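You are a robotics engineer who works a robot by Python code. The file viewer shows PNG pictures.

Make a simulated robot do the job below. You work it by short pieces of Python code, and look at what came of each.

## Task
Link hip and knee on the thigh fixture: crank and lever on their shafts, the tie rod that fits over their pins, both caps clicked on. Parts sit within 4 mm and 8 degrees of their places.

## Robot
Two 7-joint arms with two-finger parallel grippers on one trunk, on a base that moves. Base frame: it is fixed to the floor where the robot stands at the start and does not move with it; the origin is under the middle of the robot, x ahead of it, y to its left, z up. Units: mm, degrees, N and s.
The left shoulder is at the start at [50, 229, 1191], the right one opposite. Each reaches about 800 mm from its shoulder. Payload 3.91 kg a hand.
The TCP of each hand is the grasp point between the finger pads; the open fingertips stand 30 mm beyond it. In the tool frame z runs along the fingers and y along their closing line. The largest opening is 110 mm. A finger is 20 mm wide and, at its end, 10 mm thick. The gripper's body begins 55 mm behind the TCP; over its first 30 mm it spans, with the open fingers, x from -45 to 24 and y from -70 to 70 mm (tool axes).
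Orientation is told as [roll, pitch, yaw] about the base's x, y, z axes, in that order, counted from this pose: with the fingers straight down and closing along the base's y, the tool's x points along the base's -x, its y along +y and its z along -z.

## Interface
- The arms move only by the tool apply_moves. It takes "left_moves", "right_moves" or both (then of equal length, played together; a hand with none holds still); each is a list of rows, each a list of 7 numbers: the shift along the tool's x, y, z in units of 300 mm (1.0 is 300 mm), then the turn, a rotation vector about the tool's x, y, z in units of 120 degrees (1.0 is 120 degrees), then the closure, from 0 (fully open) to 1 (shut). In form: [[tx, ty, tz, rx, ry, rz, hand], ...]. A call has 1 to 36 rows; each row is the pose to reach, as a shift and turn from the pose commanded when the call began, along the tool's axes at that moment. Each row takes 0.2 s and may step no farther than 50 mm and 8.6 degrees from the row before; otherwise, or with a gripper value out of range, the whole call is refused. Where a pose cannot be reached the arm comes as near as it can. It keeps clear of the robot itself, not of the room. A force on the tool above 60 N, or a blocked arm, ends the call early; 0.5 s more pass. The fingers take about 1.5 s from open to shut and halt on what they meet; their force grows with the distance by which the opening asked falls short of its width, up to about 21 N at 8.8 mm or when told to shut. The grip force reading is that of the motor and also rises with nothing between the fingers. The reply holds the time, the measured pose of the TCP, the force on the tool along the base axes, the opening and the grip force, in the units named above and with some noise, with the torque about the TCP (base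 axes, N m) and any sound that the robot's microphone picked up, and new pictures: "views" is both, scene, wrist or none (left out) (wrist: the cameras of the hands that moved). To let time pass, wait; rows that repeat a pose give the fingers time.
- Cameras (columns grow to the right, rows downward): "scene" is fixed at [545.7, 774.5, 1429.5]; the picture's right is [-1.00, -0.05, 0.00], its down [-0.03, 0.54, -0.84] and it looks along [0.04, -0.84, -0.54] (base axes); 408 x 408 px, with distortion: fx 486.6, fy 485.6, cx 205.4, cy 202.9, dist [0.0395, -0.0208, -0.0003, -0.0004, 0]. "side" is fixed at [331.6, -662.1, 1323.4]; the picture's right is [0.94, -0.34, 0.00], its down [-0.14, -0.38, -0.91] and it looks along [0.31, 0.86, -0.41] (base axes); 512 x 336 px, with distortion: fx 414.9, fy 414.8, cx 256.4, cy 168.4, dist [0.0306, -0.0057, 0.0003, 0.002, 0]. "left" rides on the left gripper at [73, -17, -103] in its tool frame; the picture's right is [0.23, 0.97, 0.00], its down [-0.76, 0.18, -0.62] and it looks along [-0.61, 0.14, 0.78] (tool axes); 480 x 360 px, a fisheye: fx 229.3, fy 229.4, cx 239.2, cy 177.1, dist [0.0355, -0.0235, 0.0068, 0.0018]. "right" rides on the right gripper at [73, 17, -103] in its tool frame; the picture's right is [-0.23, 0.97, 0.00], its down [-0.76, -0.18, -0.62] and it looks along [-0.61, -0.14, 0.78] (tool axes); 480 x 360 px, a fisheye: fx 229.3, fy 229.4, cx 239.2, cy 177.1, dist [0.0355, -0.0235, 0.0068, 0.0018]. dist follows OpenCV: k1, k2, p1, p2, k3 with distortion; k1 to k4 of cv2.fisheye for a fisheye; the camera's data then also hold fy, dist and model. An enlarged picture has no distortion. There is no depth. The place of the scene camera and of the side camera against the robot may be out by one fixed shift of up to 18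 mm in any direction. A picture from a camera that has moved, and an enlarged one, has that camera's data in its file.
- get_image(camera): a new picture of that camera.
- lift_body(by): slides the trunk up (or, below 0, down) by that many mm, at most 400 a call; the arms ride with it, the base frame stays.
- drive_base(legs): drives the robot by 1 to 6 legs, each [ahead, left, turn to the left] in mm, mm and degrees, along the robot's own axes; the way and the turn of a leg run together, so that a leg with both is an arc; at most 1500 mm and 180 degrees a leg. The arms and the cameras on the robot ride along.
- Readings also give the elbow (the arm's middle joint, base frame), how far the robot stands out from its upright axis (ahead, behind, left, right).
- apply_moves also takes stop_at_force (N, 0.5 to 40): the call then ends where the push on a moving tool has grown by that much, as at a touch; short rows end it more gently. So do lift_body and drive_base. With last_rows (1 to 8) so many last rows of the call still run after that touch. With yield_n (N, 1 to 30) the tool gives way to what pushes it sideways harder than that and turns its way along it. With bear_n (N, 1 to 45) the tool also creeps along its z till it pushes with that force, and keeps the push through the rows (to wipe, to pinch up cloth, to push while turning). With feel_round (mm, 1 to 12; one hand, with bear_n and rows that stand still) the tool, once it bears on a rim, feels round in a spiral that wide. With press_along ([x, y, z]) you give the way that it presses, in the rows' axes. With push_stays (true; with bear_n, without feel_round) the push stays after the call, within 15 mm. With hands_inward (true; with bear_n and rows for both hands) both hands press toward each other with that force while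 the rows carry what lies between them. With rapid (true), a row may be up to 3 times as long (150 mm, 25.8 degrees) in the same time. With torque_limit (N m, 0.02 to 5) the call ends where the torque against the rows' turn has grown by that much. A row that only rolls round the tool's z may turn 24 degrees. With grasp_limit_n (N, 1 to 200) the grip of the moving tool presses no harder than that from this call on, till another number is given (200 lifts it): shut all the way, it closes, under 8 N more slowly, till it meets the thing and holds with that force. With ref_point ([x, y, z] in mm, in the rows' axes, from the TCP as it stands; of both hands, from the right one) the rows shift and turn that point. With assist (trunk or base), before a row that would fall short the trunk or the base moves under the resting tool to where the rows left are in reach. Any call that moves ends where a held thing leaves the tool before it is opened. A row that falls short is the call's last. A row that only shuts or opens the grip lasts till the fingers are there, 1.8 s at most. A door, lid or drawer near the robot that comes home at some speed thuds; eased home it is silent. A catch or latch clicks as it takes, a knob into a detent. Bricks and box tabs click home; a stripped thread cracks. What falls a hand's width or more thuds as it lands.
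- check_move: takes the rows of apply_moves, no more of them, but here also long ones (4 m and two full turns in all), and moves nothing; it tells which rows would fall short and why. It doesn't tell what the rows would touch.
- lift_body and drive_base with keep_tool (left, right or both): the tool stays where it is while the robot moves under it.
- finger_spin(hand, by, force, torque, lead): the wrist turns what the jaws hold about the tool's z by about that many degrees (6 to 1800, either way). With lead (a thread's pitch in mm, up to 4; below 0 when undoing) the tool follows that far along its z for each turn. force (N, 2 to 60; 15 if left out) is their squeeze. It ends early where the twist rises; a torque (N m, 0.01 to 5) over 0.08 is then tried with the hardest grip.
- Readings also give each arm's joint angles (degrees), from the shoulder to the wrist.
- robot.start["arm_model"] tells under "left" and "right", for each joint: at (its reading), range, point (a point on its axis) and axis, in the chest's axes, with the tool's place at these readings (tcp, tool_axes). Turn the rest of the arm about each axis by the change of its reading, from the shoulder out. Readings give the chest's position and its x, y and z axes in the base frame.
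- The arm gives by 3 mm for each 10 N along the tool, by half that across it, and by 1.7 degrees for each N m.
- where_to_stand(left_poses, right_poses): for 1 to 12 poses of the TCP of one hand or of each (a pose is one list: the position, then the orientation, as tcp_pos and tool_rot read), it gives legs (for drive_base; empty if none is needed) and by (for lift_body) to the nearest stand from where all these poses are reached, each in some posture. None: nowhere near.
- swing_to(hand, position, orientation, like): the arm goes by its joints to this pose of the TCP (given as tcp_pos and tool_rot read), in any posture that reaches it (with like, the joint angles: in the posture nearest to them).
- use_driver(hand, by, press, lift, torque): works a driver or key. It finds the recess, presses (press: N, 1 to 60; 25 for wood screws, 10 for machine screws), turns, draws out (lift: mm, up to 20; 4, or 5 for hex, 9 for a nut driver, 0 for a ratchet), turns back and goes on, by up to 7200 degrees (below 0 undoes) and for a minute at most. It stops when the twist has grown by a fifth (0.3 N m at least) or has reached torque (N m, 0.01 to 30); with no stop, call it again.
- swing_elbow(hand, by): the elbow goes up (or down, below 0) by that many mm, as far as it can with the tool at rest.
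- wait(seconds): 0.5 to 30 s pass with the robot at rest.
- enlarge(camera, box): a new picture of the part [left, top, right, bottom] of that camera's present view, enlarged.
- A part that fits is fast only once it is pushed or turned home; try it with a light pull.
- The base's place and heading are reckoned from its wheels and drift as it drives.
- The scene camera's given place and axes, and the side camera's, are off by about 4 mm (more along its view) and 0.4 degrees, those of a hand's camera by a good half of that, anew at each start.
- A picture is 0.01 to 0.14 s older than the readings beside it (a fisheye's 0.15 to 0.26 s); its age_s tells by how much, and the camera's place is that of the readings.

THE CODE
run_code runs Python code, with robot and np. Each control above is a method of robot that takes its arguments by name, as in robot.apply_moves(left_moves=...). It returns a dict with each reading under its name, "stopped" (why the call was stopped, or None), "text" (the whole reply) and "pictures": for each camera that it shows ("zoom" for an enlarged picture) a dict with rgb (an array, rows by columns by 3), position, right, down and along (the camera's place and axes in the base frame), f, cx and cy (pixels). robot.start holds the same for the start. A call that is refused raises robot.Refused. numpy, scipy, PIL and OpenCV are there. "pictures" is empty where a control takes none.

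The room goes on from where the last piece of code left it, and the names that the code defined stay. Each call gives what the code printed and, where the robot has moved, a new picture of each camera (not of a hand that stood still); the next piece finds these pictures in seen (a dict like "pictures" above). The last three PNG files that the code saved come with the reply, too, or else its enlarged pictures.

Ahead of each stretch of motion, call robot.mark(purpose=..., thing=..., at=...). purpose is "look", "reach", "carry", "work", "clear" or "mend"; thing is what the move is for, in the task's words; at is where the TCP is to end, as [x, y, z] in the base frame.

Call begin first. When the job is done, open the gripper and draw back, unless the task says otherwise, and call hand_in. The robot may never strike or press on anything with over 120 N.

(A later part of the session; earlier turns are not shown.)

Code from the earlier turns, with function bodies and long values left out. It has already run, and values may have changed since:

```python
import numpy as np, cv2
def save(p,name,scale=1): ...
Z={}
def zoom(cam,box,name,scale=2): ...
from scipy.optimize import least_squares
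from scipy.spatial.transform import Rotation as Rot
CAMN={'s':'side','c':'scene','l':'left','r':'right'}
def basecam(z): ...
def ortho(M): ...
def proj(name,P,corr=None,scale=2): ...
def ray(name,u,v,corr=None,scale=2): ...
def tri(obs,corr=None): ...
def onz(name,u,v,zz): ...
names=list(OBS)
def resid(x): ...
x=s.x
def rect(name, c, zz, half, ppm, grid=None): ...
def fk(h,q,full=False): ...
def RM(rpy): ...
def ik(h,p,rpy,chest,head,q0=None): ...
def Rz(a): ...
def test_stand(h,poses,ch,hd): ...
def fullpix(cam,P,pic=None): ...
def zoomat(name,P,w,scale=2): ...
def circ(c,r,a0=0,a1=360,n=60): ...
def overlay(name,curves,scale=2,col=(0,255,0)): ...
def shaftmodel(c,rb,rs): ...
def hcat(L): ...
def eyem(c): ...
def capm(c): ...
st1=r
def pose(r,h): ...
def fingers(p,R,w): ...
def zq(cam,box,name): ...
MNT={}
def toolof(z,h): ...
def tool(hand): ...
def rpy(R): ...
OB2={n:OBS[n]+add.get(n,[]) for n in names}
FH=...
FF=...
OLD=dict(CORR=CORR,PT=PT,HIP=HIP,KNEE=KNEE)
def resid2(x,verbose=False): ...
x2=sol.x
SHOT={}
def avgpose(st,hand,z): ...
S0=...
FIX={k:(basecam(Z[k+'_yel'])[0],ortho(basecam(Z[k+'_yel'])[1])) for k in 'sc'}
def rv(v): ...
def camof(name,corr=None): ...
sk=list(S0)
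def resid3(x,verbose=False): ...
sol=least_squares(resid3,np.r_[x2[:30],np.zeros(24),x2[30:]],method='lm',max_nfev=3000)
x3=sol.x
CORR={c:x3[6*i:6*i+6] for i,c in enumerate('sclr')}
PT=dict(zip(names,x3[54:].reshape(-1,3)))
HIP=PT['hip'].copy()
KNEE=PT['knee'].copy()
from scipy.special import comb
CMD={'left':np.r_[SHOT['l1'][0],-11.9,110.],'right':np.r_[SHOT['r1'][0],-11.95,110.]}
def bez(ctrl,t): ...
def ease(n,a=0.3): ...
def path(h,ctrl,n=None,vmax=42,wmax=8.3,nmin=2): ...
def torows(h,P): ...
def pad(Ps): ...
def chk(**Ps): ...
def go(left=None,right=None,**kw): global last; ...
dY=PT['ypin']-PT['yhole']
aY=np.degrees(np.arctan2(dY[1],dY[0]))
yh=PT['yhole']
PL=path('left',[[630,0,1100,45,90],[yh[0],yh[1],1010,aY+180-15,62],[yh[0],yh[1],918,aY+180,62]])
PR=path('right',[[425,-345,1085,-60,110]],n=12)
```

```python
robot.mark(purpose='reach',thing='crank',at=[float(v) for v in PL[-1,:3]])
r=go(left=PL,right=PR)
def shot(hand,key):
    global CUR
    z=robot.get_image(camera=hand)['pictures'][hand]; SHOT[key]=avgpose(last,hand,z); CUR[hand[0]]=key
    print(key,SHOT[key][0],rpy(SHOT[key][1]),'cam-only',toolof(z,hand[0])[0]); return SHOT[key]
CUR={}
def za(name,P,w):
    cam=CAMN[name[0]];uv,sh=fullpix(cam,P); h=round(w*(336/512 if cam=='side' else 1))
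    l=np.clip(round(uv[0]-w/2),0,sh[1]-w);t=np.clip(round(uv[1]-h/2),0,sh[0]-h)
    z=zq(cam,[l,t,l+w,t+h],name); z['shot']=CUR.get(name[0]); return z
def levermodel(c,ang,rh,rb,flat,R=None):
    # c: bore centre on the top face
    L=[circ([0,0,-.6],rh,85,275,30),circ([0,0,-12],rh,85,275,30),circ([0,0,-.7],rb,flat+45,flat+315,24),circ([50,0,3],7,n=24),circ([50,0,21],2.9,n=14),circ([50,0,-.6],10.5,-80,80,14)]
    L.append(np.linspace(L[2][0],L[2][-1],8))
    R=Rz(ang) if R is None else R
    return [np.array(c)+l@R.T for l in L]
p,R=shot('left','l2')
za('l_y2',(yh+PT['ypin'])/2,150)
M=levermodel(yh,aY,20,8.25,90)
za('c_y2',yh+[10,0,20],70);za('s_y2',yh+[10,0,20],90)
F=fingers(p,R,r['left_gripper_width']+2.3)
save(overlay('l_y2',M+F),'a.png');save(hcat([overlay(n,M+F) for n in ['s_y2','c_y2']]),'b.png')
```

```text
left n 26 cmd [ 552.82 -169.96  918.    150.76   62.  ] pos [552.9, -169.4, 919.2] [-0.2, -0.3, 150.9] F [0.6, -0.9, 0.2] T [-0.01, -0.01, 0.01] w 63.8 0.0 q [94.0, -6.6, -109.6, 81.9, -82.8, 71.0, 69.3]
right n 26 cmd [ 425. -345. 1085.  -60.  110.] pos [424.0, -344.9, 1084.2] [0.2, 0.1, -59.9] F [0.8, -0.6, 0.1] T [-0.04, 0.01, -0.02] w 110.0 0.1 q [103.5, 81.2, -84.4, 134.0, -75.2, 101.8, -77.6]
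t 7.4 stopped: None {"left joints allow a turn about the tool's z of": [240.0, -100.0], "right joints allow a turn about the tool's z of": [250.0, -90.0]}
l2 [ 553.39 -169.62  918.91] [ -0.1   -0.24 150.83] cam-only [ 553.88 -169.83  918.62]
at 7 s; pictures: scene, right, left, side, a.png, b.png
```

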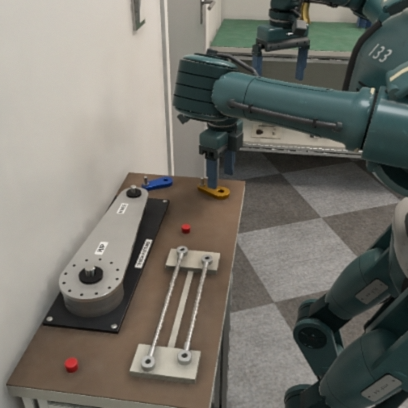

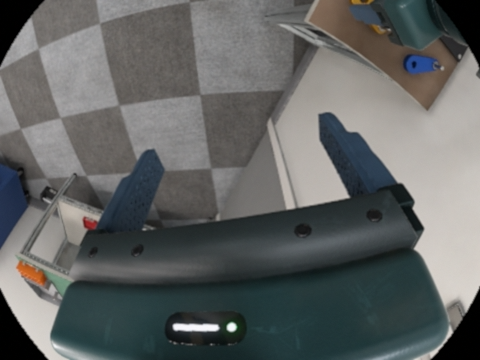

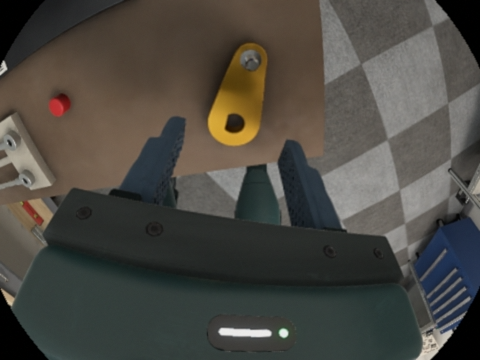

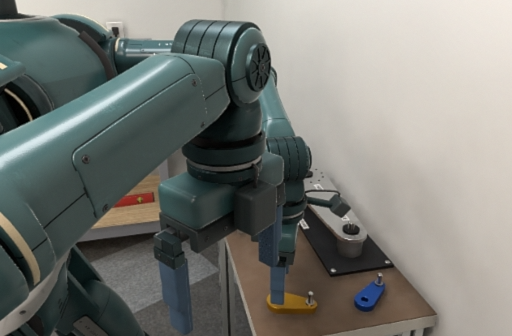

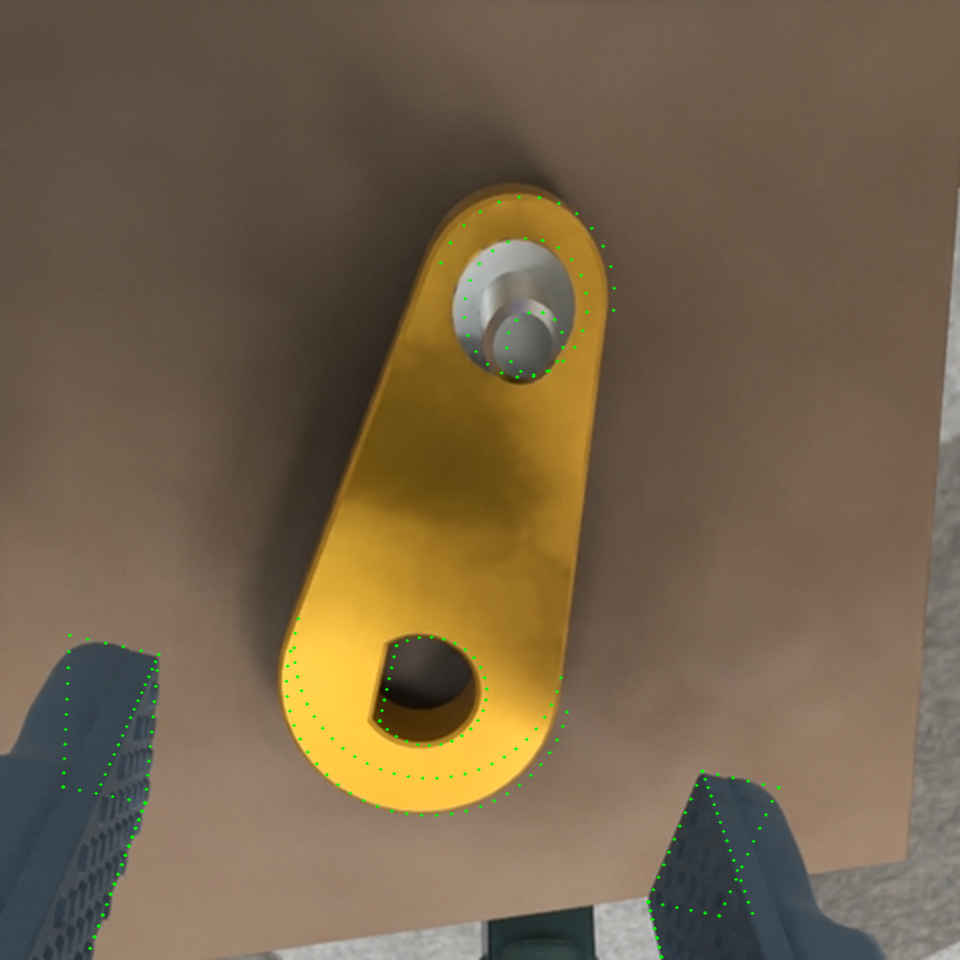

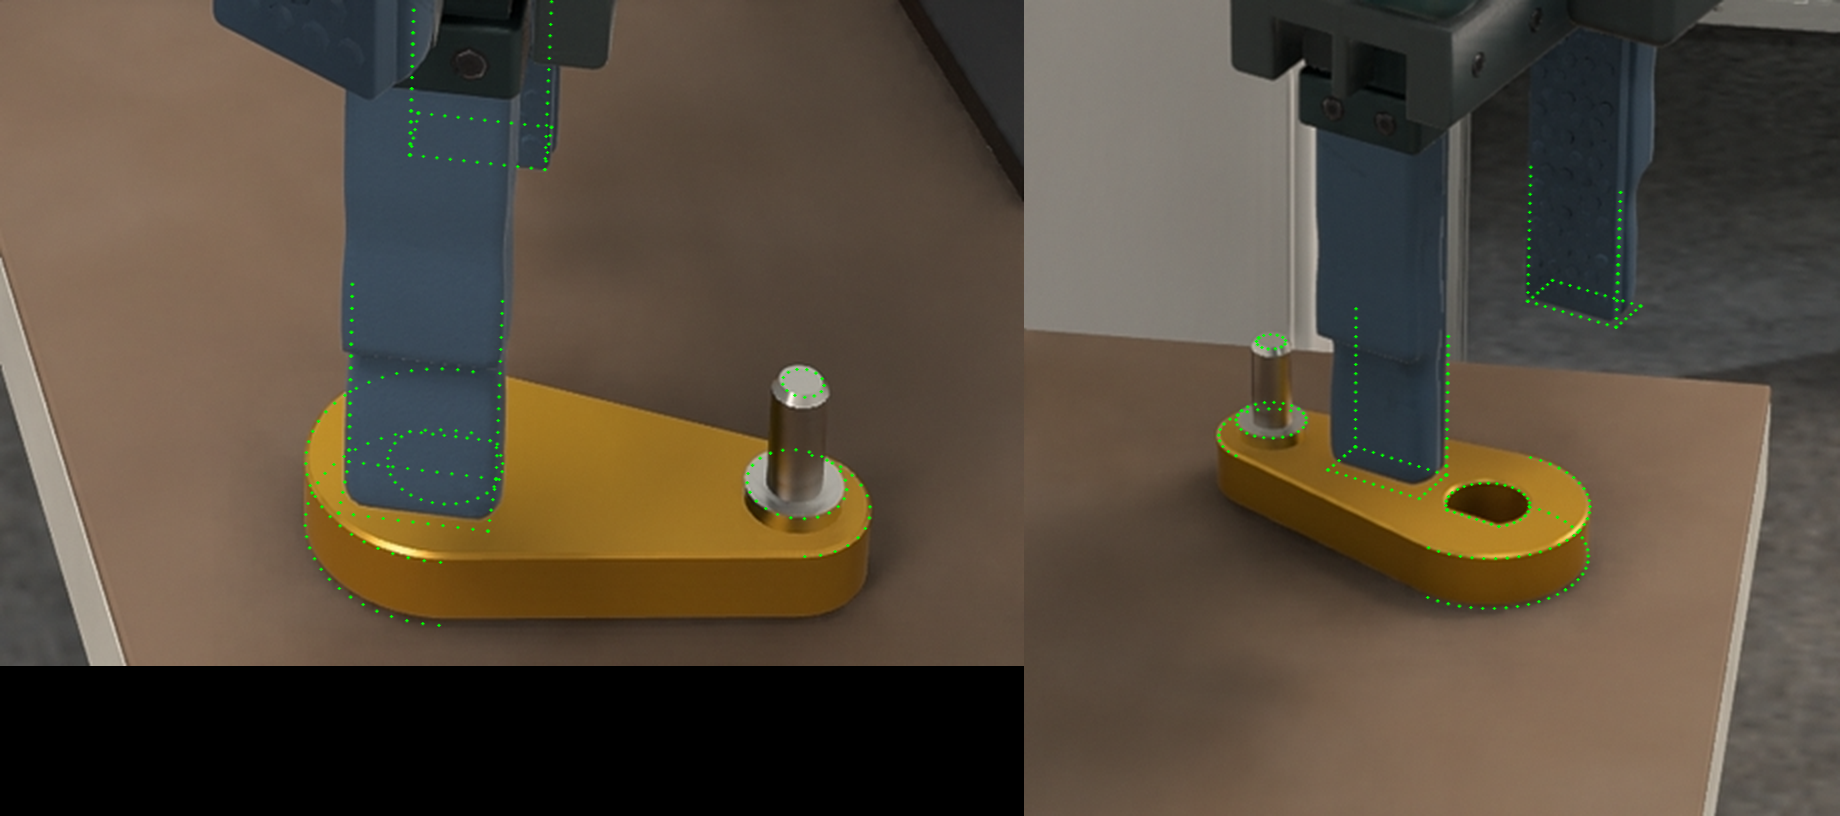

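```python
c=CMD['left'].copy(); tgt=[c[0]+.2,c[1]+.45,881.2,c[3],54]
robot.mark(purpose='reach',thing='crank',at=tgt[:3])
P=path('left',[tgt],n=5); P=np.vstack([P,P[-1]*[1,1,1,1,0]])
r=go(left=P)
p,R=shot('left','l3')
za('l_y3',(yh+PT['ypin'])/2,190)
F=fingers(p,R,r['left_gripper_width']+2.3)
save(overlay('l_y3',M+F),'a.png')
za('c_y3',yh+[10,0,10],60);za('s_y3',yh+[10,0,10],80);save(hcat([overlay(n,M+F) for n in ['s_y3','c_y3']]),'b.png')
```

```text
left n 6 cmd [ 553.02 -169.51  881.2   150.76    0.  ] pos [554.1, -169.9, 882.2] [0.3, 0.0, 150.8] F [-0.5, 0.0, 0.0] T [-0.03, -0.01, -0.02] w 39.6 21.6 q [90.2, -7.3, -112.4, 80.0, -85.6, 67.7, 69.1]
t 9.3 stopped: None {"left joints allow a turn about the tool's z of": [240.0, -100.0]}
l3 [ 553.86 -169.84  882.9 ] [  0.29  -0.05 150.83] cam-only [ 553.61 -169.78  883.6 ]
at 9 s; pictures: scene, left, side, a.png, b.png
```

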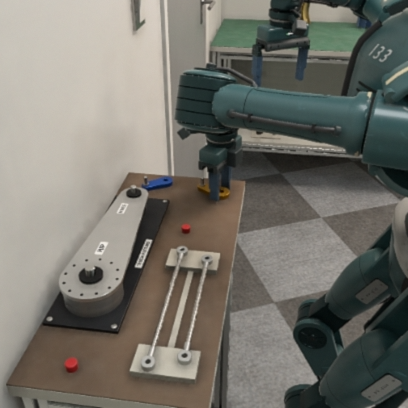

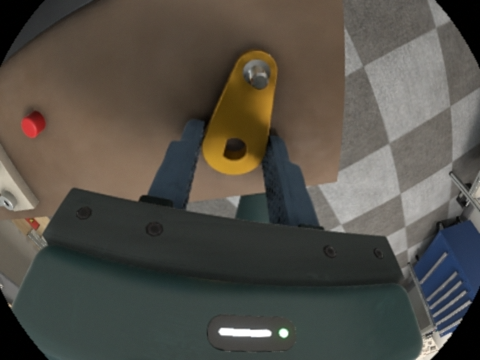

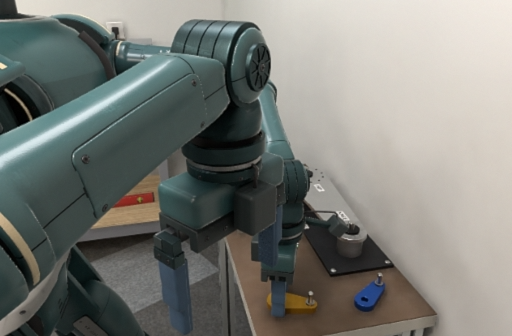

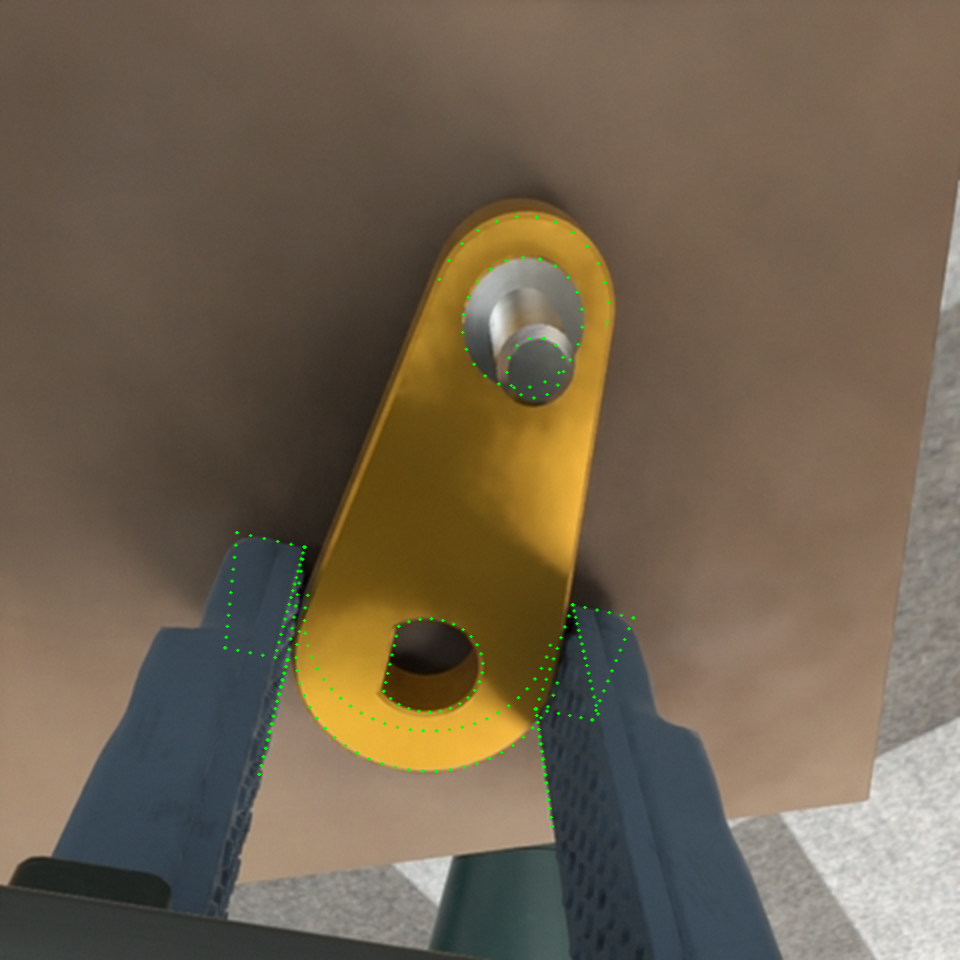

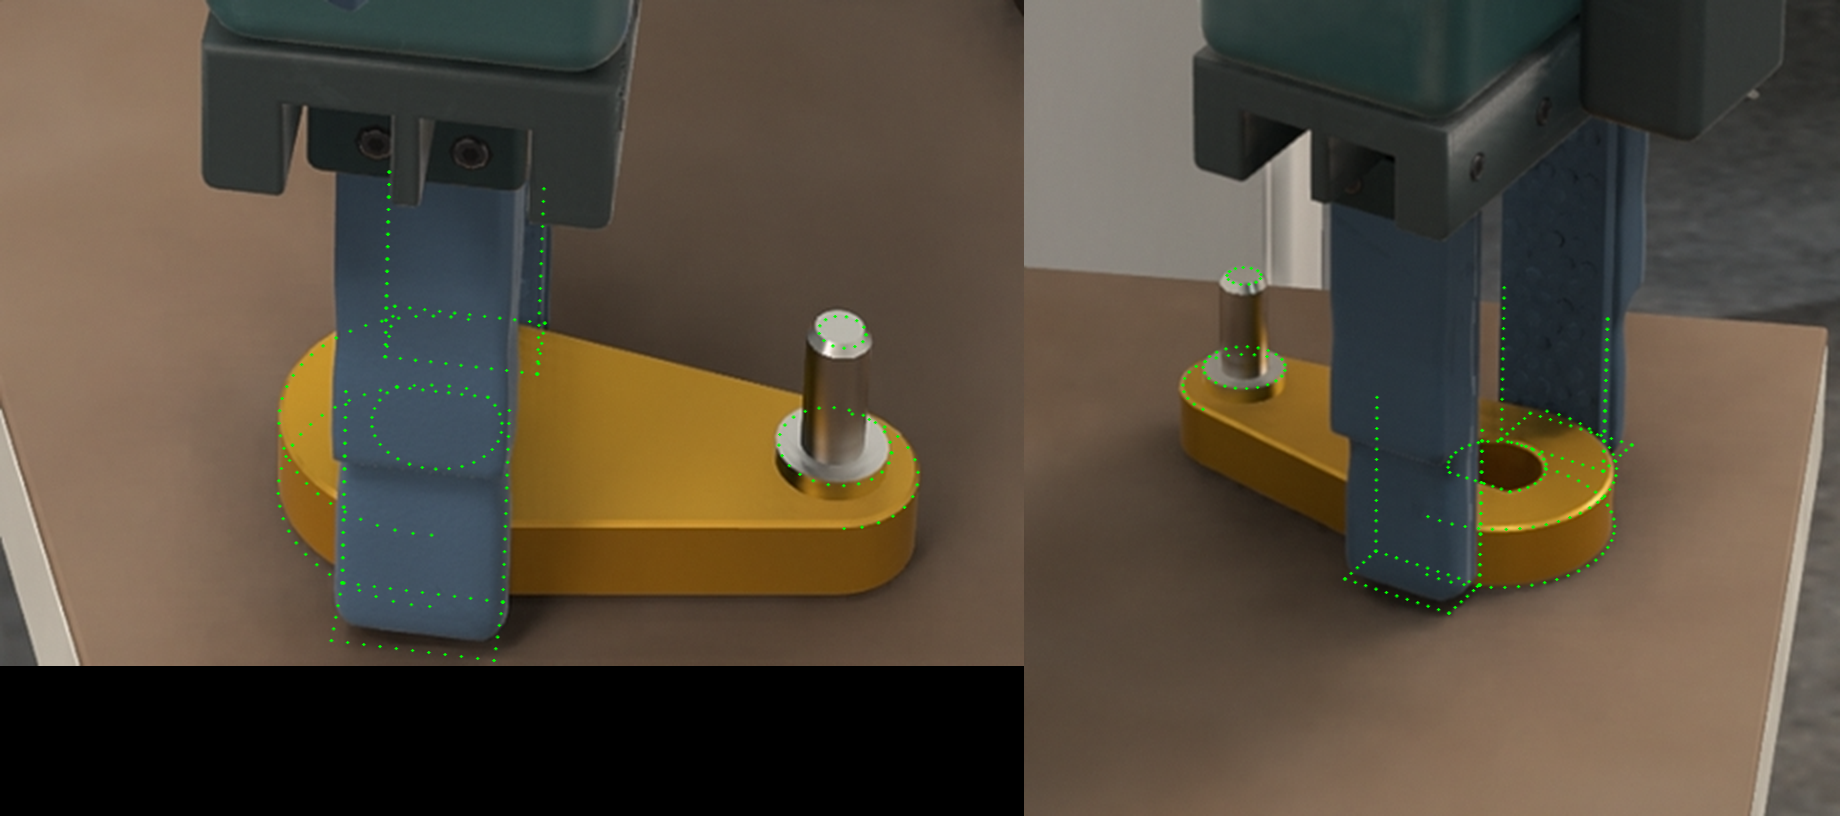

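```python
inY=(R.T@(yh-p),R.T@Rz(aY)); print(inY[0],Rot.from_matrix(inY[1]).as_euler('xyz',degrees=True))
AH=191.3
yaw=AH-180+0.07
t=HIP-RM([0,0,yaw])@inY[0]*[1,1,0]-[0.5,0,0]
c=CMD['left']
P=path('left',[[c[0],c[1],1020,c[3],0],[700,120,1010,30,0],[t[0],t[1],1010,yaw,0],[t[0],t[1],962,yaw,0]])
print(P[::2].round(0)); print(chk(left=P))
robot.mark(purpose='carry',thing='crank',at=[float(v) for v in P[-1,:3]])
r=go(left=P)
p,R=shot('left','l4')
aF=np.degrees(np.arctan2(*(HIP-KNEE)[[1,0]]))
def screws(): 
    a0=np.degrees(np.arctan2(*(PT['sc1']-HIP)[[1,0]])); rr=np.mean([np.linalg.norm((PT[k]-HIP)[:2]) for k in ['sc1','sc2','sc3']])
    return circ([HIP[0],HIP[1],902.4],rr,a0,a0+330,12)
def shaftm(C,rb,rs,fl):
    L=[circ(C-[0,0,14],rb),circ(C-[0,0,20],rb),circ(C,rs-1,fl+38,fl+322,24)]; L.append(np.linspace(L[2][0],L[2][-1],8)); return L
HM=shaftm(HIP,20,8,AH+90)+[circ(s_,2.6,n=14) for s_ in screws()]
LM=levermodel(p+R@inY[0],0,20,8.25,90,R@inY[1])
za('l_h4',HIP+[-10,0,0],200)
def ov2(name,A,B):
    im=overlay(name,A)
    for C in B:
        for u,v in proj(name,C):
            if abs(u)<5000 and abs(v)<5000: cv2.circle(im,(int(round(u*16)),int(round(v*16))),16,(255,0,255),-1,cv2.LINE_AA,4)
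    return im
save(ov2('l_h4',HM,LM),'a.png')
za('c_h4',HIP+[-20,0,10],80);za('s_h4',HIP+[-20,0,10],60);save(hcat([ov2(n,HM,LM) for n in ['s_h4','c_h4']]),'b.png')
```

```text
[-0.83  0.51 20.53] [-179.71    0.05    0.06]
[[ 553. -169.  886.  151.    0.]
 [ 558. -160.  919.  147.    0.]
 [ 574. -129.  952.  134.    0.]
 [ 594.  -91.  973.  118.    0.]
 [ 616.  -52.  986.  102.    0.]
 [ 638.  -13.  995.   86.    0.]
 [ 661.   27. 1000.   70.    0.]
 [ 686.   67. 1002.   54.    0.]
 [ 711.  107. 1001.   38.    0.]
 [ 736.  144.  995.   23.    0.]
 [ 757.  170.  979.   13.    0.]
 [ 761.  174.  962.   11.    0.]]
every row is in reach
left n 23 cmd [761.09 174.31 962.    11.37   0.  ] pos [762.0, 174.7, 961.8] [-0.2, 0.0, 11.2] F [1.1, 1.2, 0.0] T [0.01, 0.01, 0.0] w 39.2 21.0 q [95.5, 46.1, -105.4, 85.0, -85.0, 78.9, -119.0]
t 14.5 stopped: None {"left joints allow a turn about the tool's z of": [50.0, -290.0]}
l4 [761.41 174.82 961.91] [-0.19  0.05 11.19] cam-only [760.82 174.94 962.01]
at 14 s; pictures: scene, left, side, a.png, b.png
```

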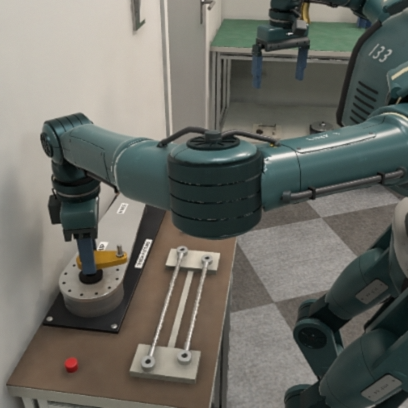

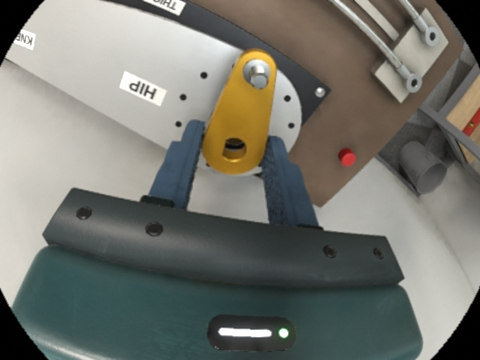

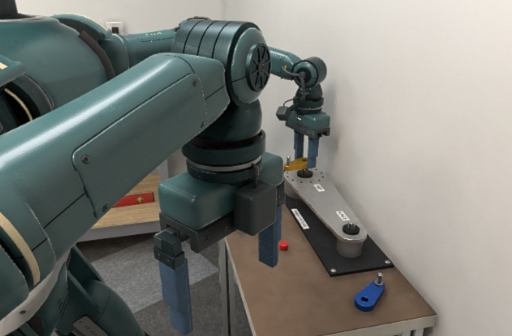

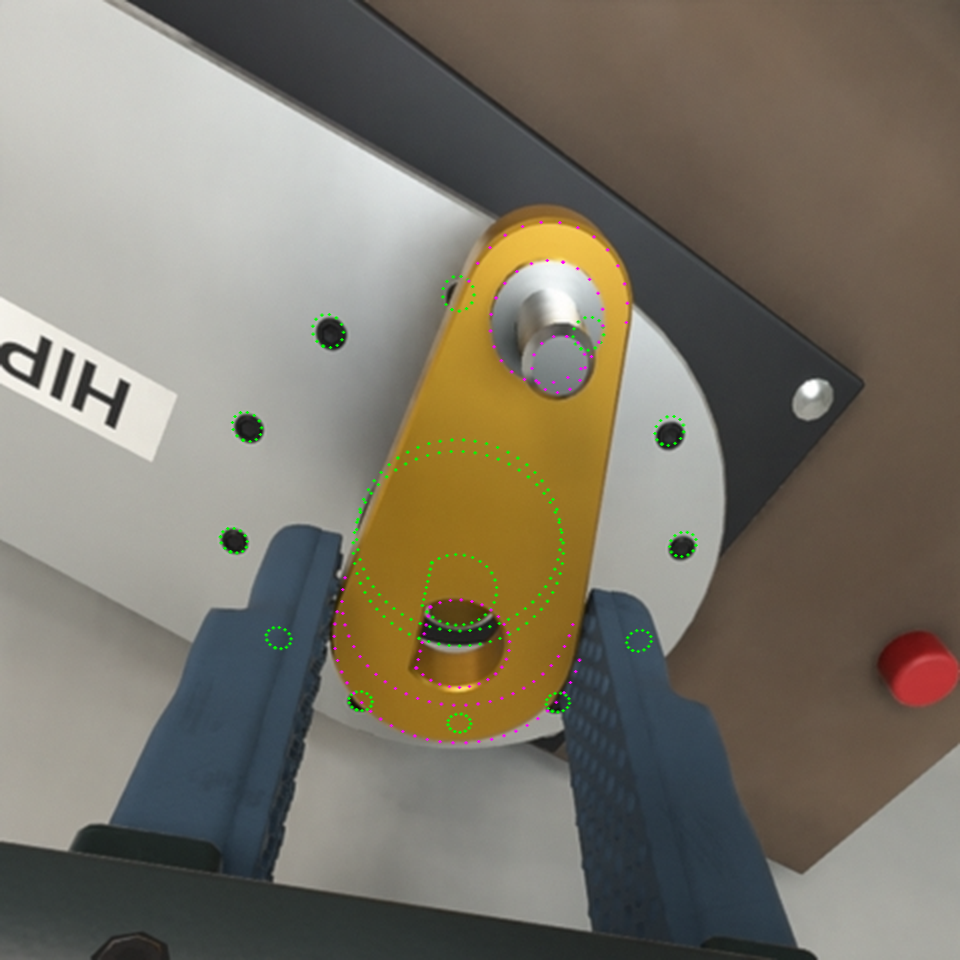

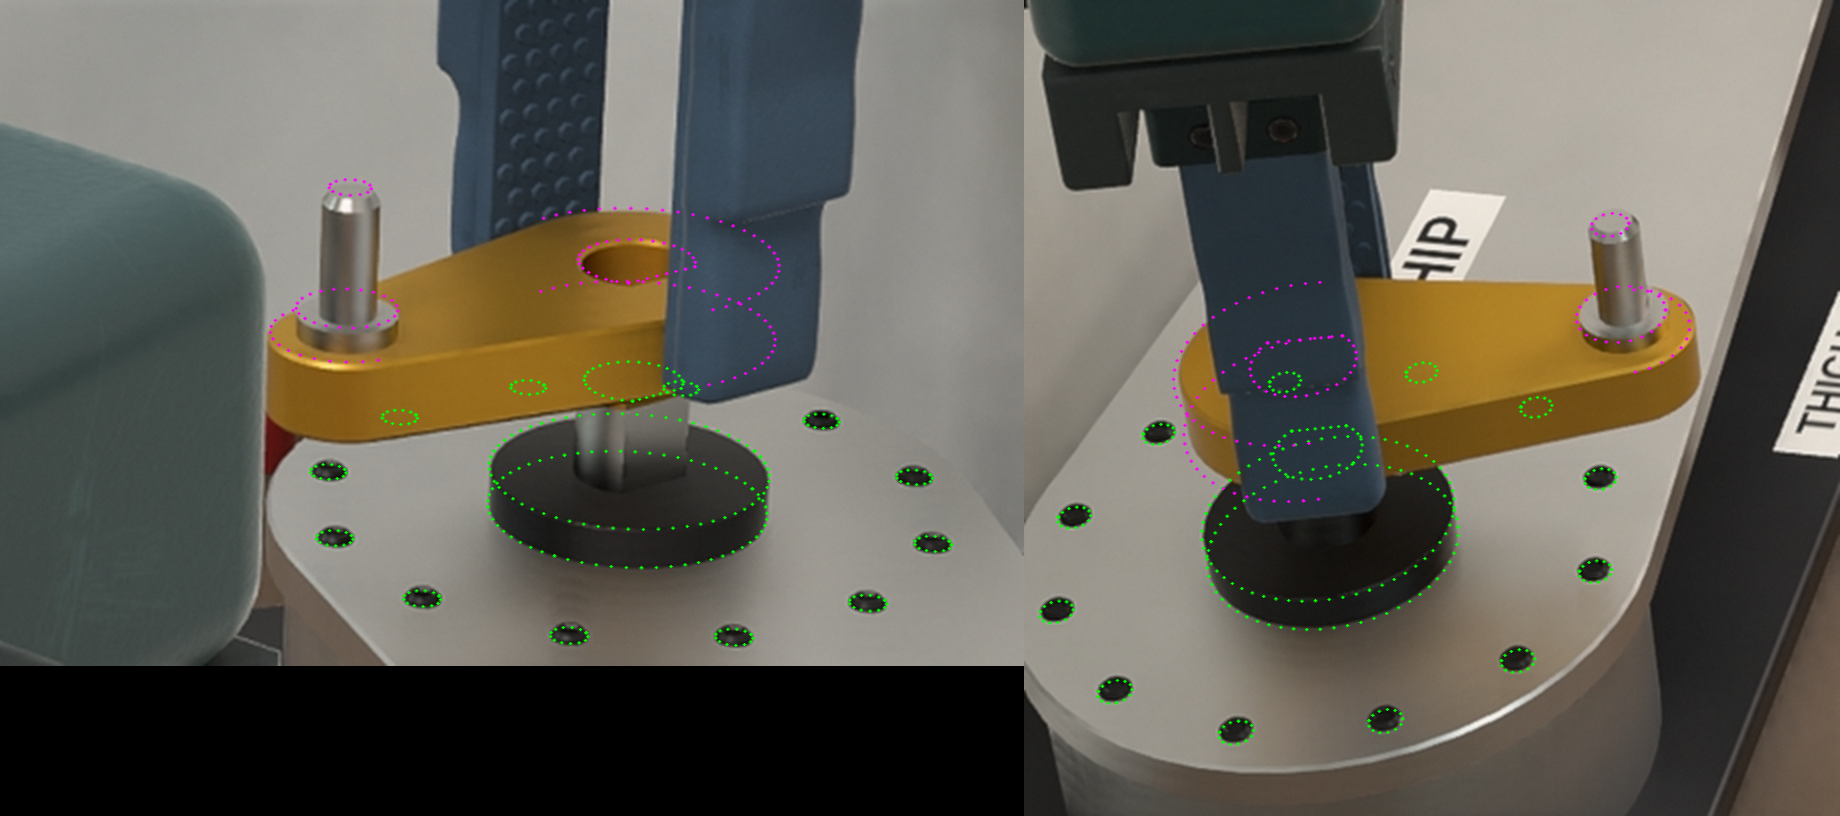

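```python
c=CMD['left'].copy(); c[0]+=0.45;c[1]-=0.15
P=[[c[0],c[1],z,c[3],0] for z in [958,955,952.5,950,947,944,942,940,938.5,937]]
robot.mark(purpose='carry',thing='crank',at=[c[0],c[1],941])
r=go(left=P,stop_at_force=9)
p,R=shot('left','l5')
LMh=levermodel(HIP-[0,0,2],AH,20,8.25,90)
za('l_h5',HIP+[-10,0,0],200);save(ov2('l_h5',HM,LMh),'a.png')
za('c_h5',HIP+[-20,0,0],80);za('s_h5',HIP+[-20,0,0],60);save(hcat([ov2(n,HM,LMh) for n in ['s_h5','c_h5']]),'b.png')
```

```text
left n 10 cmd [761.54 174.16 937.    11.37   0.  ] pos [762.1, 174.5, 940.3] [0.2, 0.0, 11.5] F [-1.7, 3.7, 6.7] T [0.1, 0.07, -0.04] w 39.2 21.2 q [93.2, 45.4, -105.9, 84.0, -86.3, 76.9, -118.8]
t 16.6 stopped: None {"left joints allow a turn about the tool's z of": [50.0, -290.0]}
l5 [762.28 174.76 940.9 ] [ 0.21 -0.05 11.43] cam-only [762.46 175.02 941.5 ]
at 17 s; pictures: scene, left, side, a.png, b.png
```

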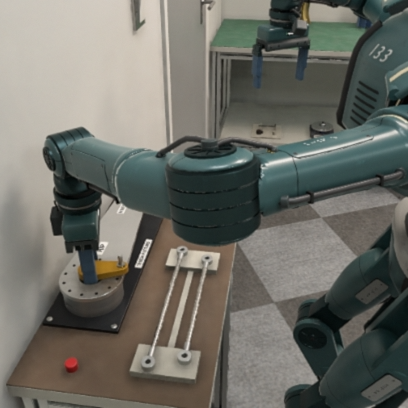

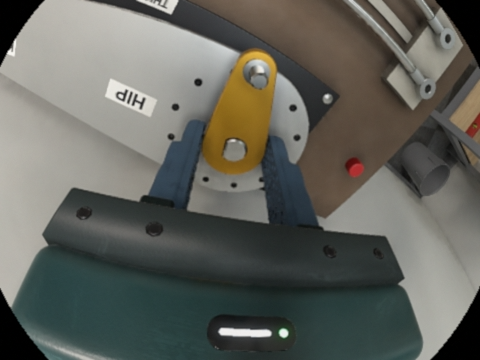

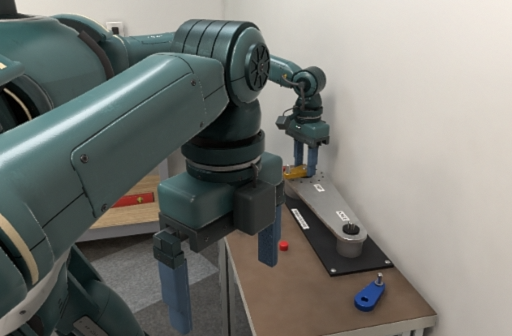

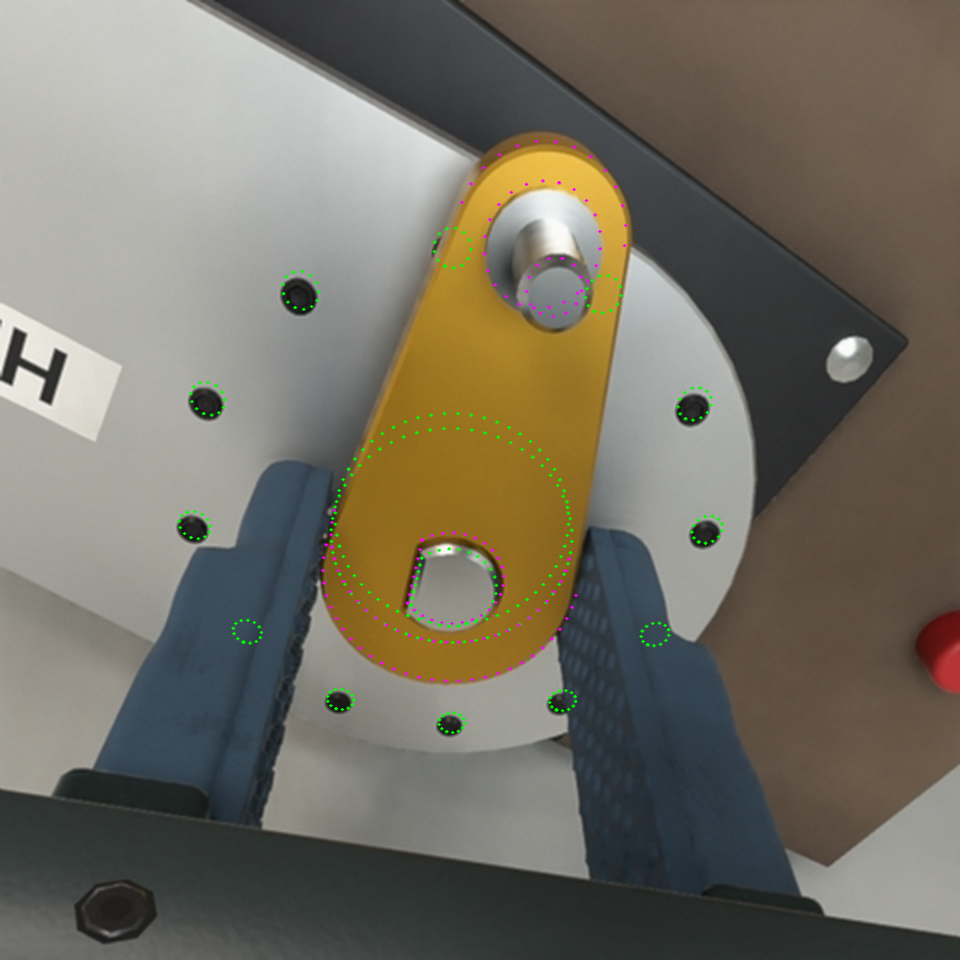

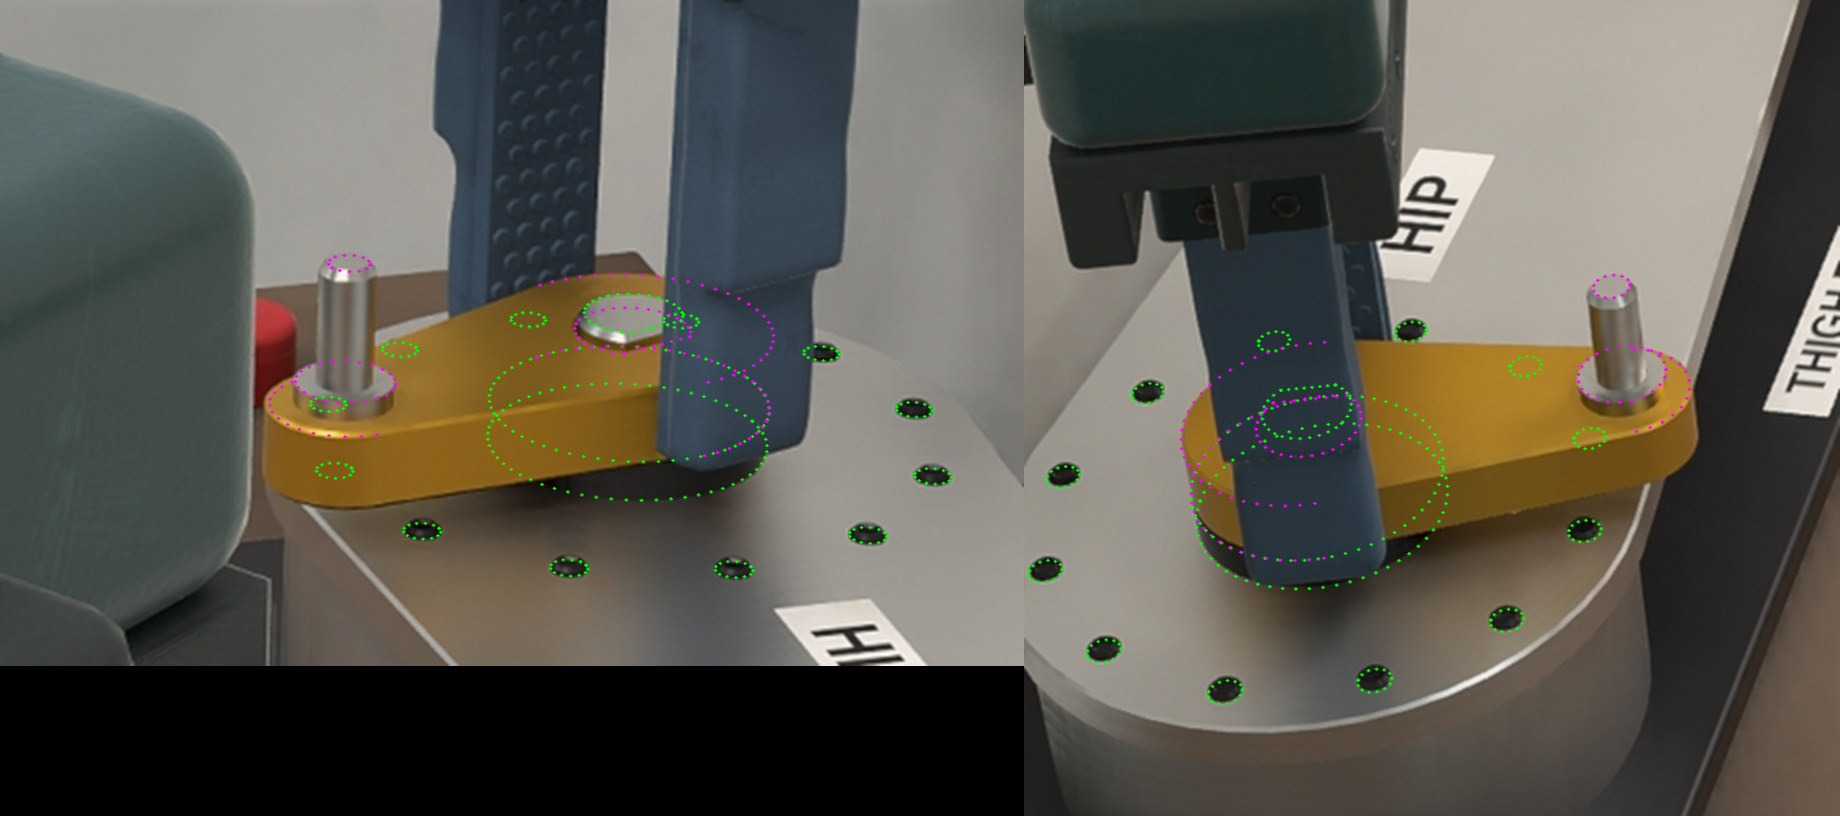

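```python
c=CMD['left'].copy(); c[1]+=0.4; c[0]-=0.2
robot.mark(purpose='work',thing='crank',at=[c[0],c[1],940.5])
r=go(left=[[c[0],c[1],z,c[3],0] for z in [935.5,934.3]])
print(r['text'])
p,R=shot('left','l6')
za('l_h6',HIP,40);save(rect('l_h6',HIP,HIP[2],12.5,30),'a.png')
```

```text
left n 2 cmd [761.34 174.56 934.3   11.37   0.  ] pos [762.1, 174.6, 940.2] [0.1, -0.1, 11.5] F [-2.5, 4.1, 11.9] T [0.1, 0.04, 0.0] w 39.2 21.3 q [93.1, 45.5, -105.8, 84.0, -86.4, 76.8, -118.8]
t 17.2 stopped: None {"left joints allow a turn about the tool's z of": [50.0, -290.0]}
time: 17.2
left_tcp_pos: [762.1, 174.6, 940.2]
left_tool_rot: [0.1, -0.1, 11.5]
left_force: [-2.5, 4.1, 11.9]
left_wrist_torque: [0.1, 0.04, 0.0]
left_gripper_width: 39.2
left_gripper_force: 21.3
left_joint angles: [93.1, 45.5, -105.8, 84.0, -86.4, 76.8, -118.8]
left_elbow: [560.3, 385.7, 1199.1]
right_tcp_pos: [423.7, -344.5, 1086.7]
right_tool_rot: [0.3, 0.1, -59.9]
right_force: [-1.2, 0.1, 0.1]
right_wrist_torque: [0.02, -0.03, 0.0]
right_gripper_width: 110.0
right_gripper_force: 0.0
right_joint angles: [103.4, 81.2, -84.4, 134.0, -75.3, 101.7, -77.6]
right_elbow: [196.6, -529.8, 1204.3]
left joints allow a turn about the tool's z of: [50.0, -290.0]
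trunk travel left (down, up): [-411.0, 92.0]
robot x, y, heading: [193.4, 13.2, -11.9]
stands out: [571.0, 295.0, 505.0, 595.0]
chest position: [190.3, 16.4, 1190.7]
chest axes: [[0.9782, -0.2076, 0.0011], [0.2076, 0.9782, 0.0002], [-0.0012, 0.0, 1.0]]
l6 [762.27 174.84 940.84] [ 0.12 -0.14 11.42] cam-only [762.44 175.09 941.48]
at 17 s; pictures: scene, side, a.png
```

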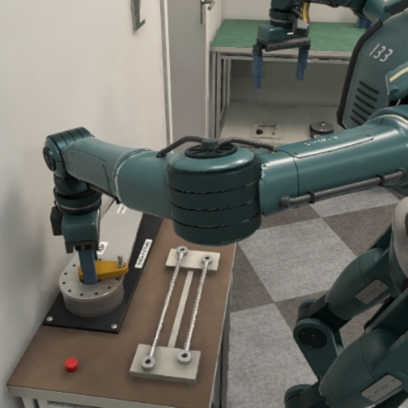

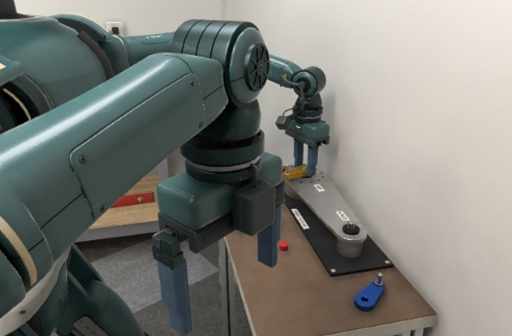

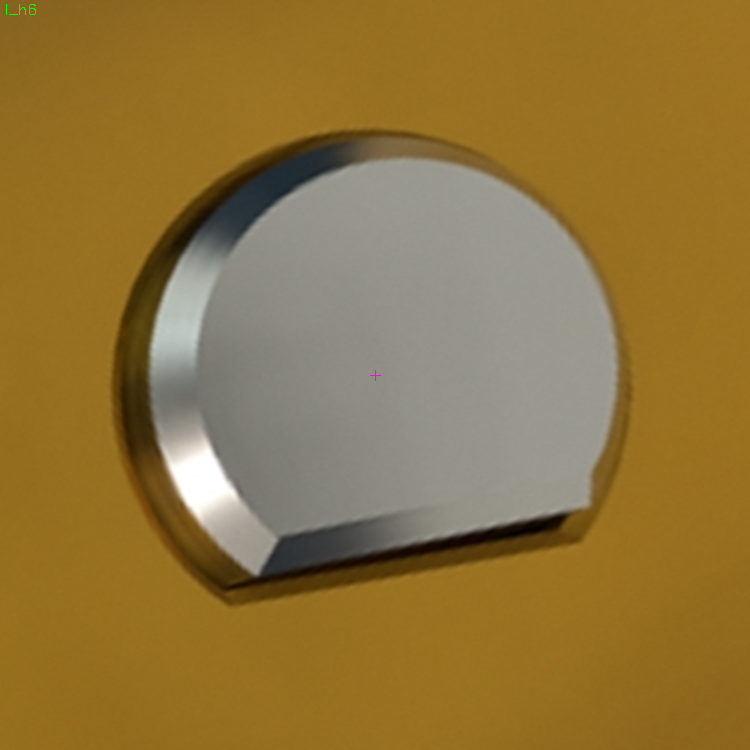

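```python
e=PT['tNL']-PT['tNR']; e/=np.linalg.norm(e); nW=np.array([e[1],-e[0],0])
for n in ['tFR','hip','knee','bhole','capB']: print(n,PT[n]@nW)
for nm,u,v in [('r_floor',175,686),('r_floor',450,652),('r_floor',900,601),('l_floor',650,684),('r_floor',100,701),('r_floor',20,711)]:
    p=onz(nm,u,v,0); print(nm,p,p@nW)
p1,d1=ray('s_hand',806,330)
for uv in [(830,780),(900,838)]:
    p2,d2=ray('l_floor',*uv); t=np.linalg.solve(np.c_[d1[:2],-d2[:2]],(p2-p1)[:2]); q=p1+t[0]*d1; print('corner',q,q@nW)
p,R=SHOT['l0']
cp=p+R@MNT['l'][0];Mc=MNT['l'][1]@R.T
def cube(cp,Mc,s,back):
    pts=[]
    for a in (-1,1):
        for b in (-1,1):
            for t in np.linspace(-1,1,8):
                pts+=[[a,b,t],[a,t,b],[t,a,b]]
    return cp+(np.array(pts)*s-[0,0,back])@Mc
im=overlay('s_hand',[cube(cp,Mc,12.5,15)],4)[0:300,750:1450]
p,R=SHOT['l6'];cp=p+R@MNT['l'][0];Mc=MNT['l'][1]@R.T
za('s_cam',p+[0,0,130],150)
save(hcat([im,overlay('s_cam',[cube(cp,Mc,12.5,15)])]),'a.png')
bh=PT['bhole'];dB=PT['bpin']-bh;aB=np.degrees(np.arctan2(dB[1],dB[0]));print(aB)
for dy in [0,4]:
    R=RM([0,0,aB-180+dy]);print(dy,(cube(bh+R@MNT['r'][0],MNT['r'][1]@R.T,12.5,15)@nW).max())
```

```text
tFR 806.3088766997082
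hip 739.1183070974419
knee 739.046582103581
bhole 702.6771459065397
capB 724.1995936830706
r_floor [ 728.31 -711.61    0.  ] 800.4853255374439
r_floor [797.64 -28.39   0.  ] 796.0777261702161
r_floor [911.4  984.62   0.  ] 800.4477988053133
l_floor [ 927.62 1202.45    0.  ] 793.1859010443958
r_floor [ 722.79 -915.86    0.  ] 816.9244320320531
r_floor [  701.36 -1131.83     0.  ] 818.7968776151619
corner [1054.82 1908.13  724.68] 843.9075631758608
corner [1061.69 1932.84  718.84] 848.0822773008891
29.611279198751408
0 801.5387931858736
4 799.3662794898553
at 17 s; pictures: a.png
```

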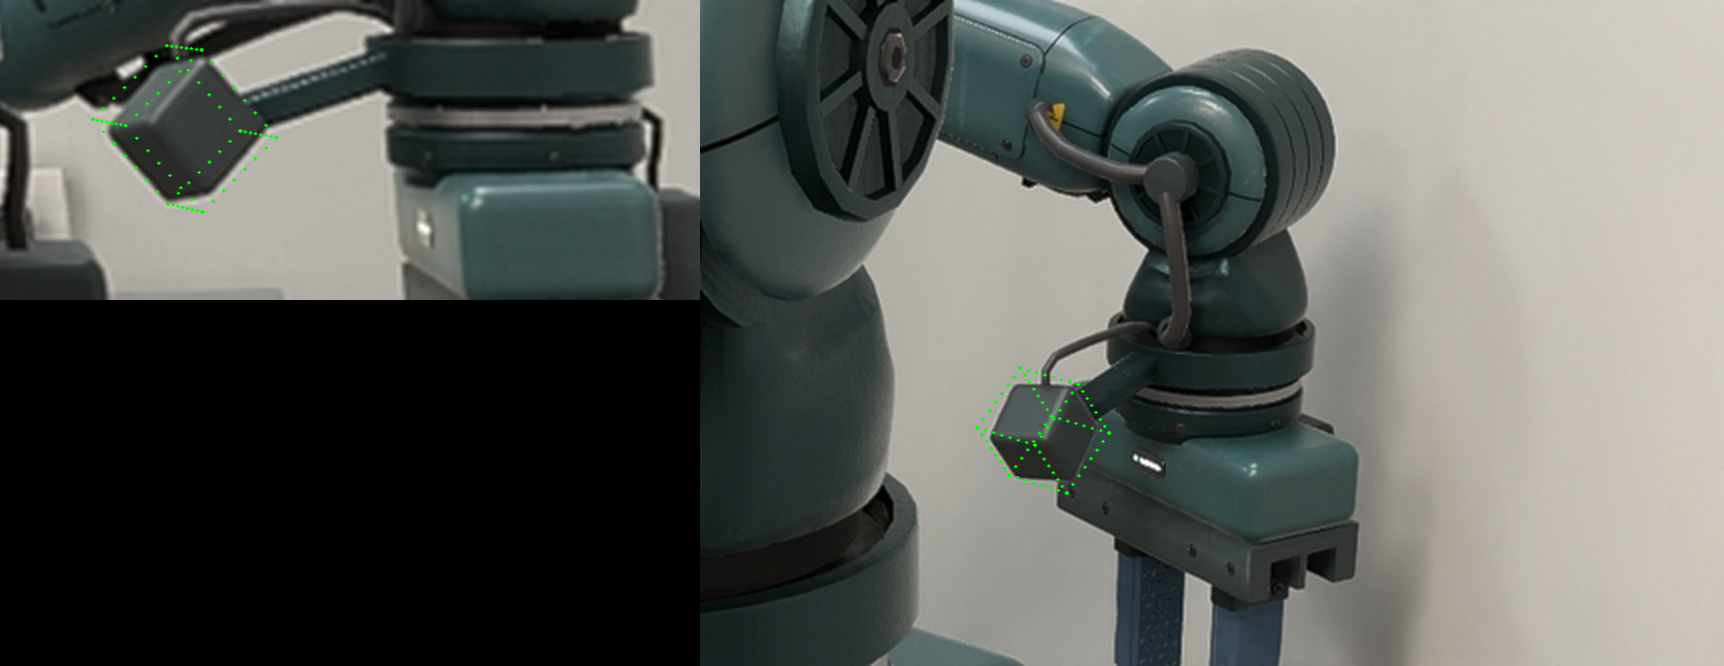

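```python
c=CMD['left'].copy()
dR=PT['LB']-PT['LA'];aR=np.degrees(np.arctan2(dR[1],dR[0]));print(aR)
pre=np.array([[c[0]+0.1,c[1]+.2,940,c[3],0],[c[0]+0.1,c[1]+.2,940,c[3],56]])
CMD['left']=pre[-1].copy()
P=path('left',[[c[0],c[1],1010,c[3],56],[c[0]-10,c[1],1040,c[3]+10,56],[595,195,970,aR,45]])
CMD['left']=c; P=np.vstack([pre,P]); print(P.round(0)); print(chk(left=P))
robot.mark(purpose='clear',thing='crank',at=[595,195,970])
r=go(left=P)
yawB=aB-180+1.5
t=bh-RM([0,0,yawB])@[2,0,0]
PR=path('right',[[560,-300,1060,-105,80],[t[0]-10,t[1]-5,1000,yawB+5,54],[t[0],t[1],918,yawB,54]])
print(chk(right=PR))
robot.mark(purpose='reach',thing='lever',at=[float(v) for v in PR[-1,:3]])
r=go(right=PR)
p,R=shot('right','r2')
za('r_b2',(bh+PT['bpin'])/2,150)
MB=levermodel(bh-[0,0,.3],aB,16,6.25,-160.3)
F=fingers(p,R,r['right_gripper_width']+2.3)
save(overlay('r_b2',MB+F),'a.png')
za('c_b2',bh+[10,0,20],70);za('s_b2',bh+[10,0,20],100);save(hcat([overlay(n,MB+F) for n in ['s_b2','c_b2']]),'b.png')
```

```text
83.81876843774451
[[ 761.  175.  940.   11.    0.]
 [ 761.  175.  940.   11.   56.]
 [ 761.  175.  948.   11.   56.]
 [ 760.  175.  970.   12.   56.]
 [ 751.  176.  998.   17.   55.]
 [ 735.  177. 1008.   25.   55.]
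 [ 718.  179. 1010.   33.   53.]
 [ 700.  182. 1008.   41.   52.]
 [ 682.  184. 1003.   48.   51.]
 [ 663.  186.  998.   56.   50.]
 [ 645.  189.  991.   64.   48.]
 [ 626.  191.  983.   71.   47.]
 [ 610.  193.  976.   78.   46.]
 [ 599.  194.  972.   82.   45.]
 [ 595.  195.  970.   84.   45.]]
every row is in reach
left n 15 cmd [595.   195.   970.    83.82  45.  ] pos [594.9, 195.6, 969.8] [0.3, 0.0, 83.7] F [-0.7, 0.3, 0.3] T [0.01, 0.01, -0.02] w 44.8 0.1 q [102.5, 65.7, -110.5, 126.5, -91.1, 79.8, -24.4]
t 20.9 stopped: None {"left joints allow a turn about the tool's z of": [140.0, -190.0]}
every row is in reach
right n 15 cmd [ 681.85 -215.92  918.   -148.89   54.  ] pos [681.9, -216.5, 918.3] [0.0, 0.0, -148.8] F [-0.3, -0.5, -1.1] T [-0.01, 0.02, -0.02] w 55.0 0.1 q [86.2, 26.4, -99.4, 79.3, -91.3, 78.5, 10.1]
t 24.3 stopped: None {"right joints allow a turn about the tool's z of": [160.0, -180.0]}
r2 [ 682.29 -215.96  918.3 ] [  -0.      0.   -148.81] cam-only [ 682.69 -215.43  918.3 ]
at 24 s; pictures: scene, right, left, side, a.png, b.png
```

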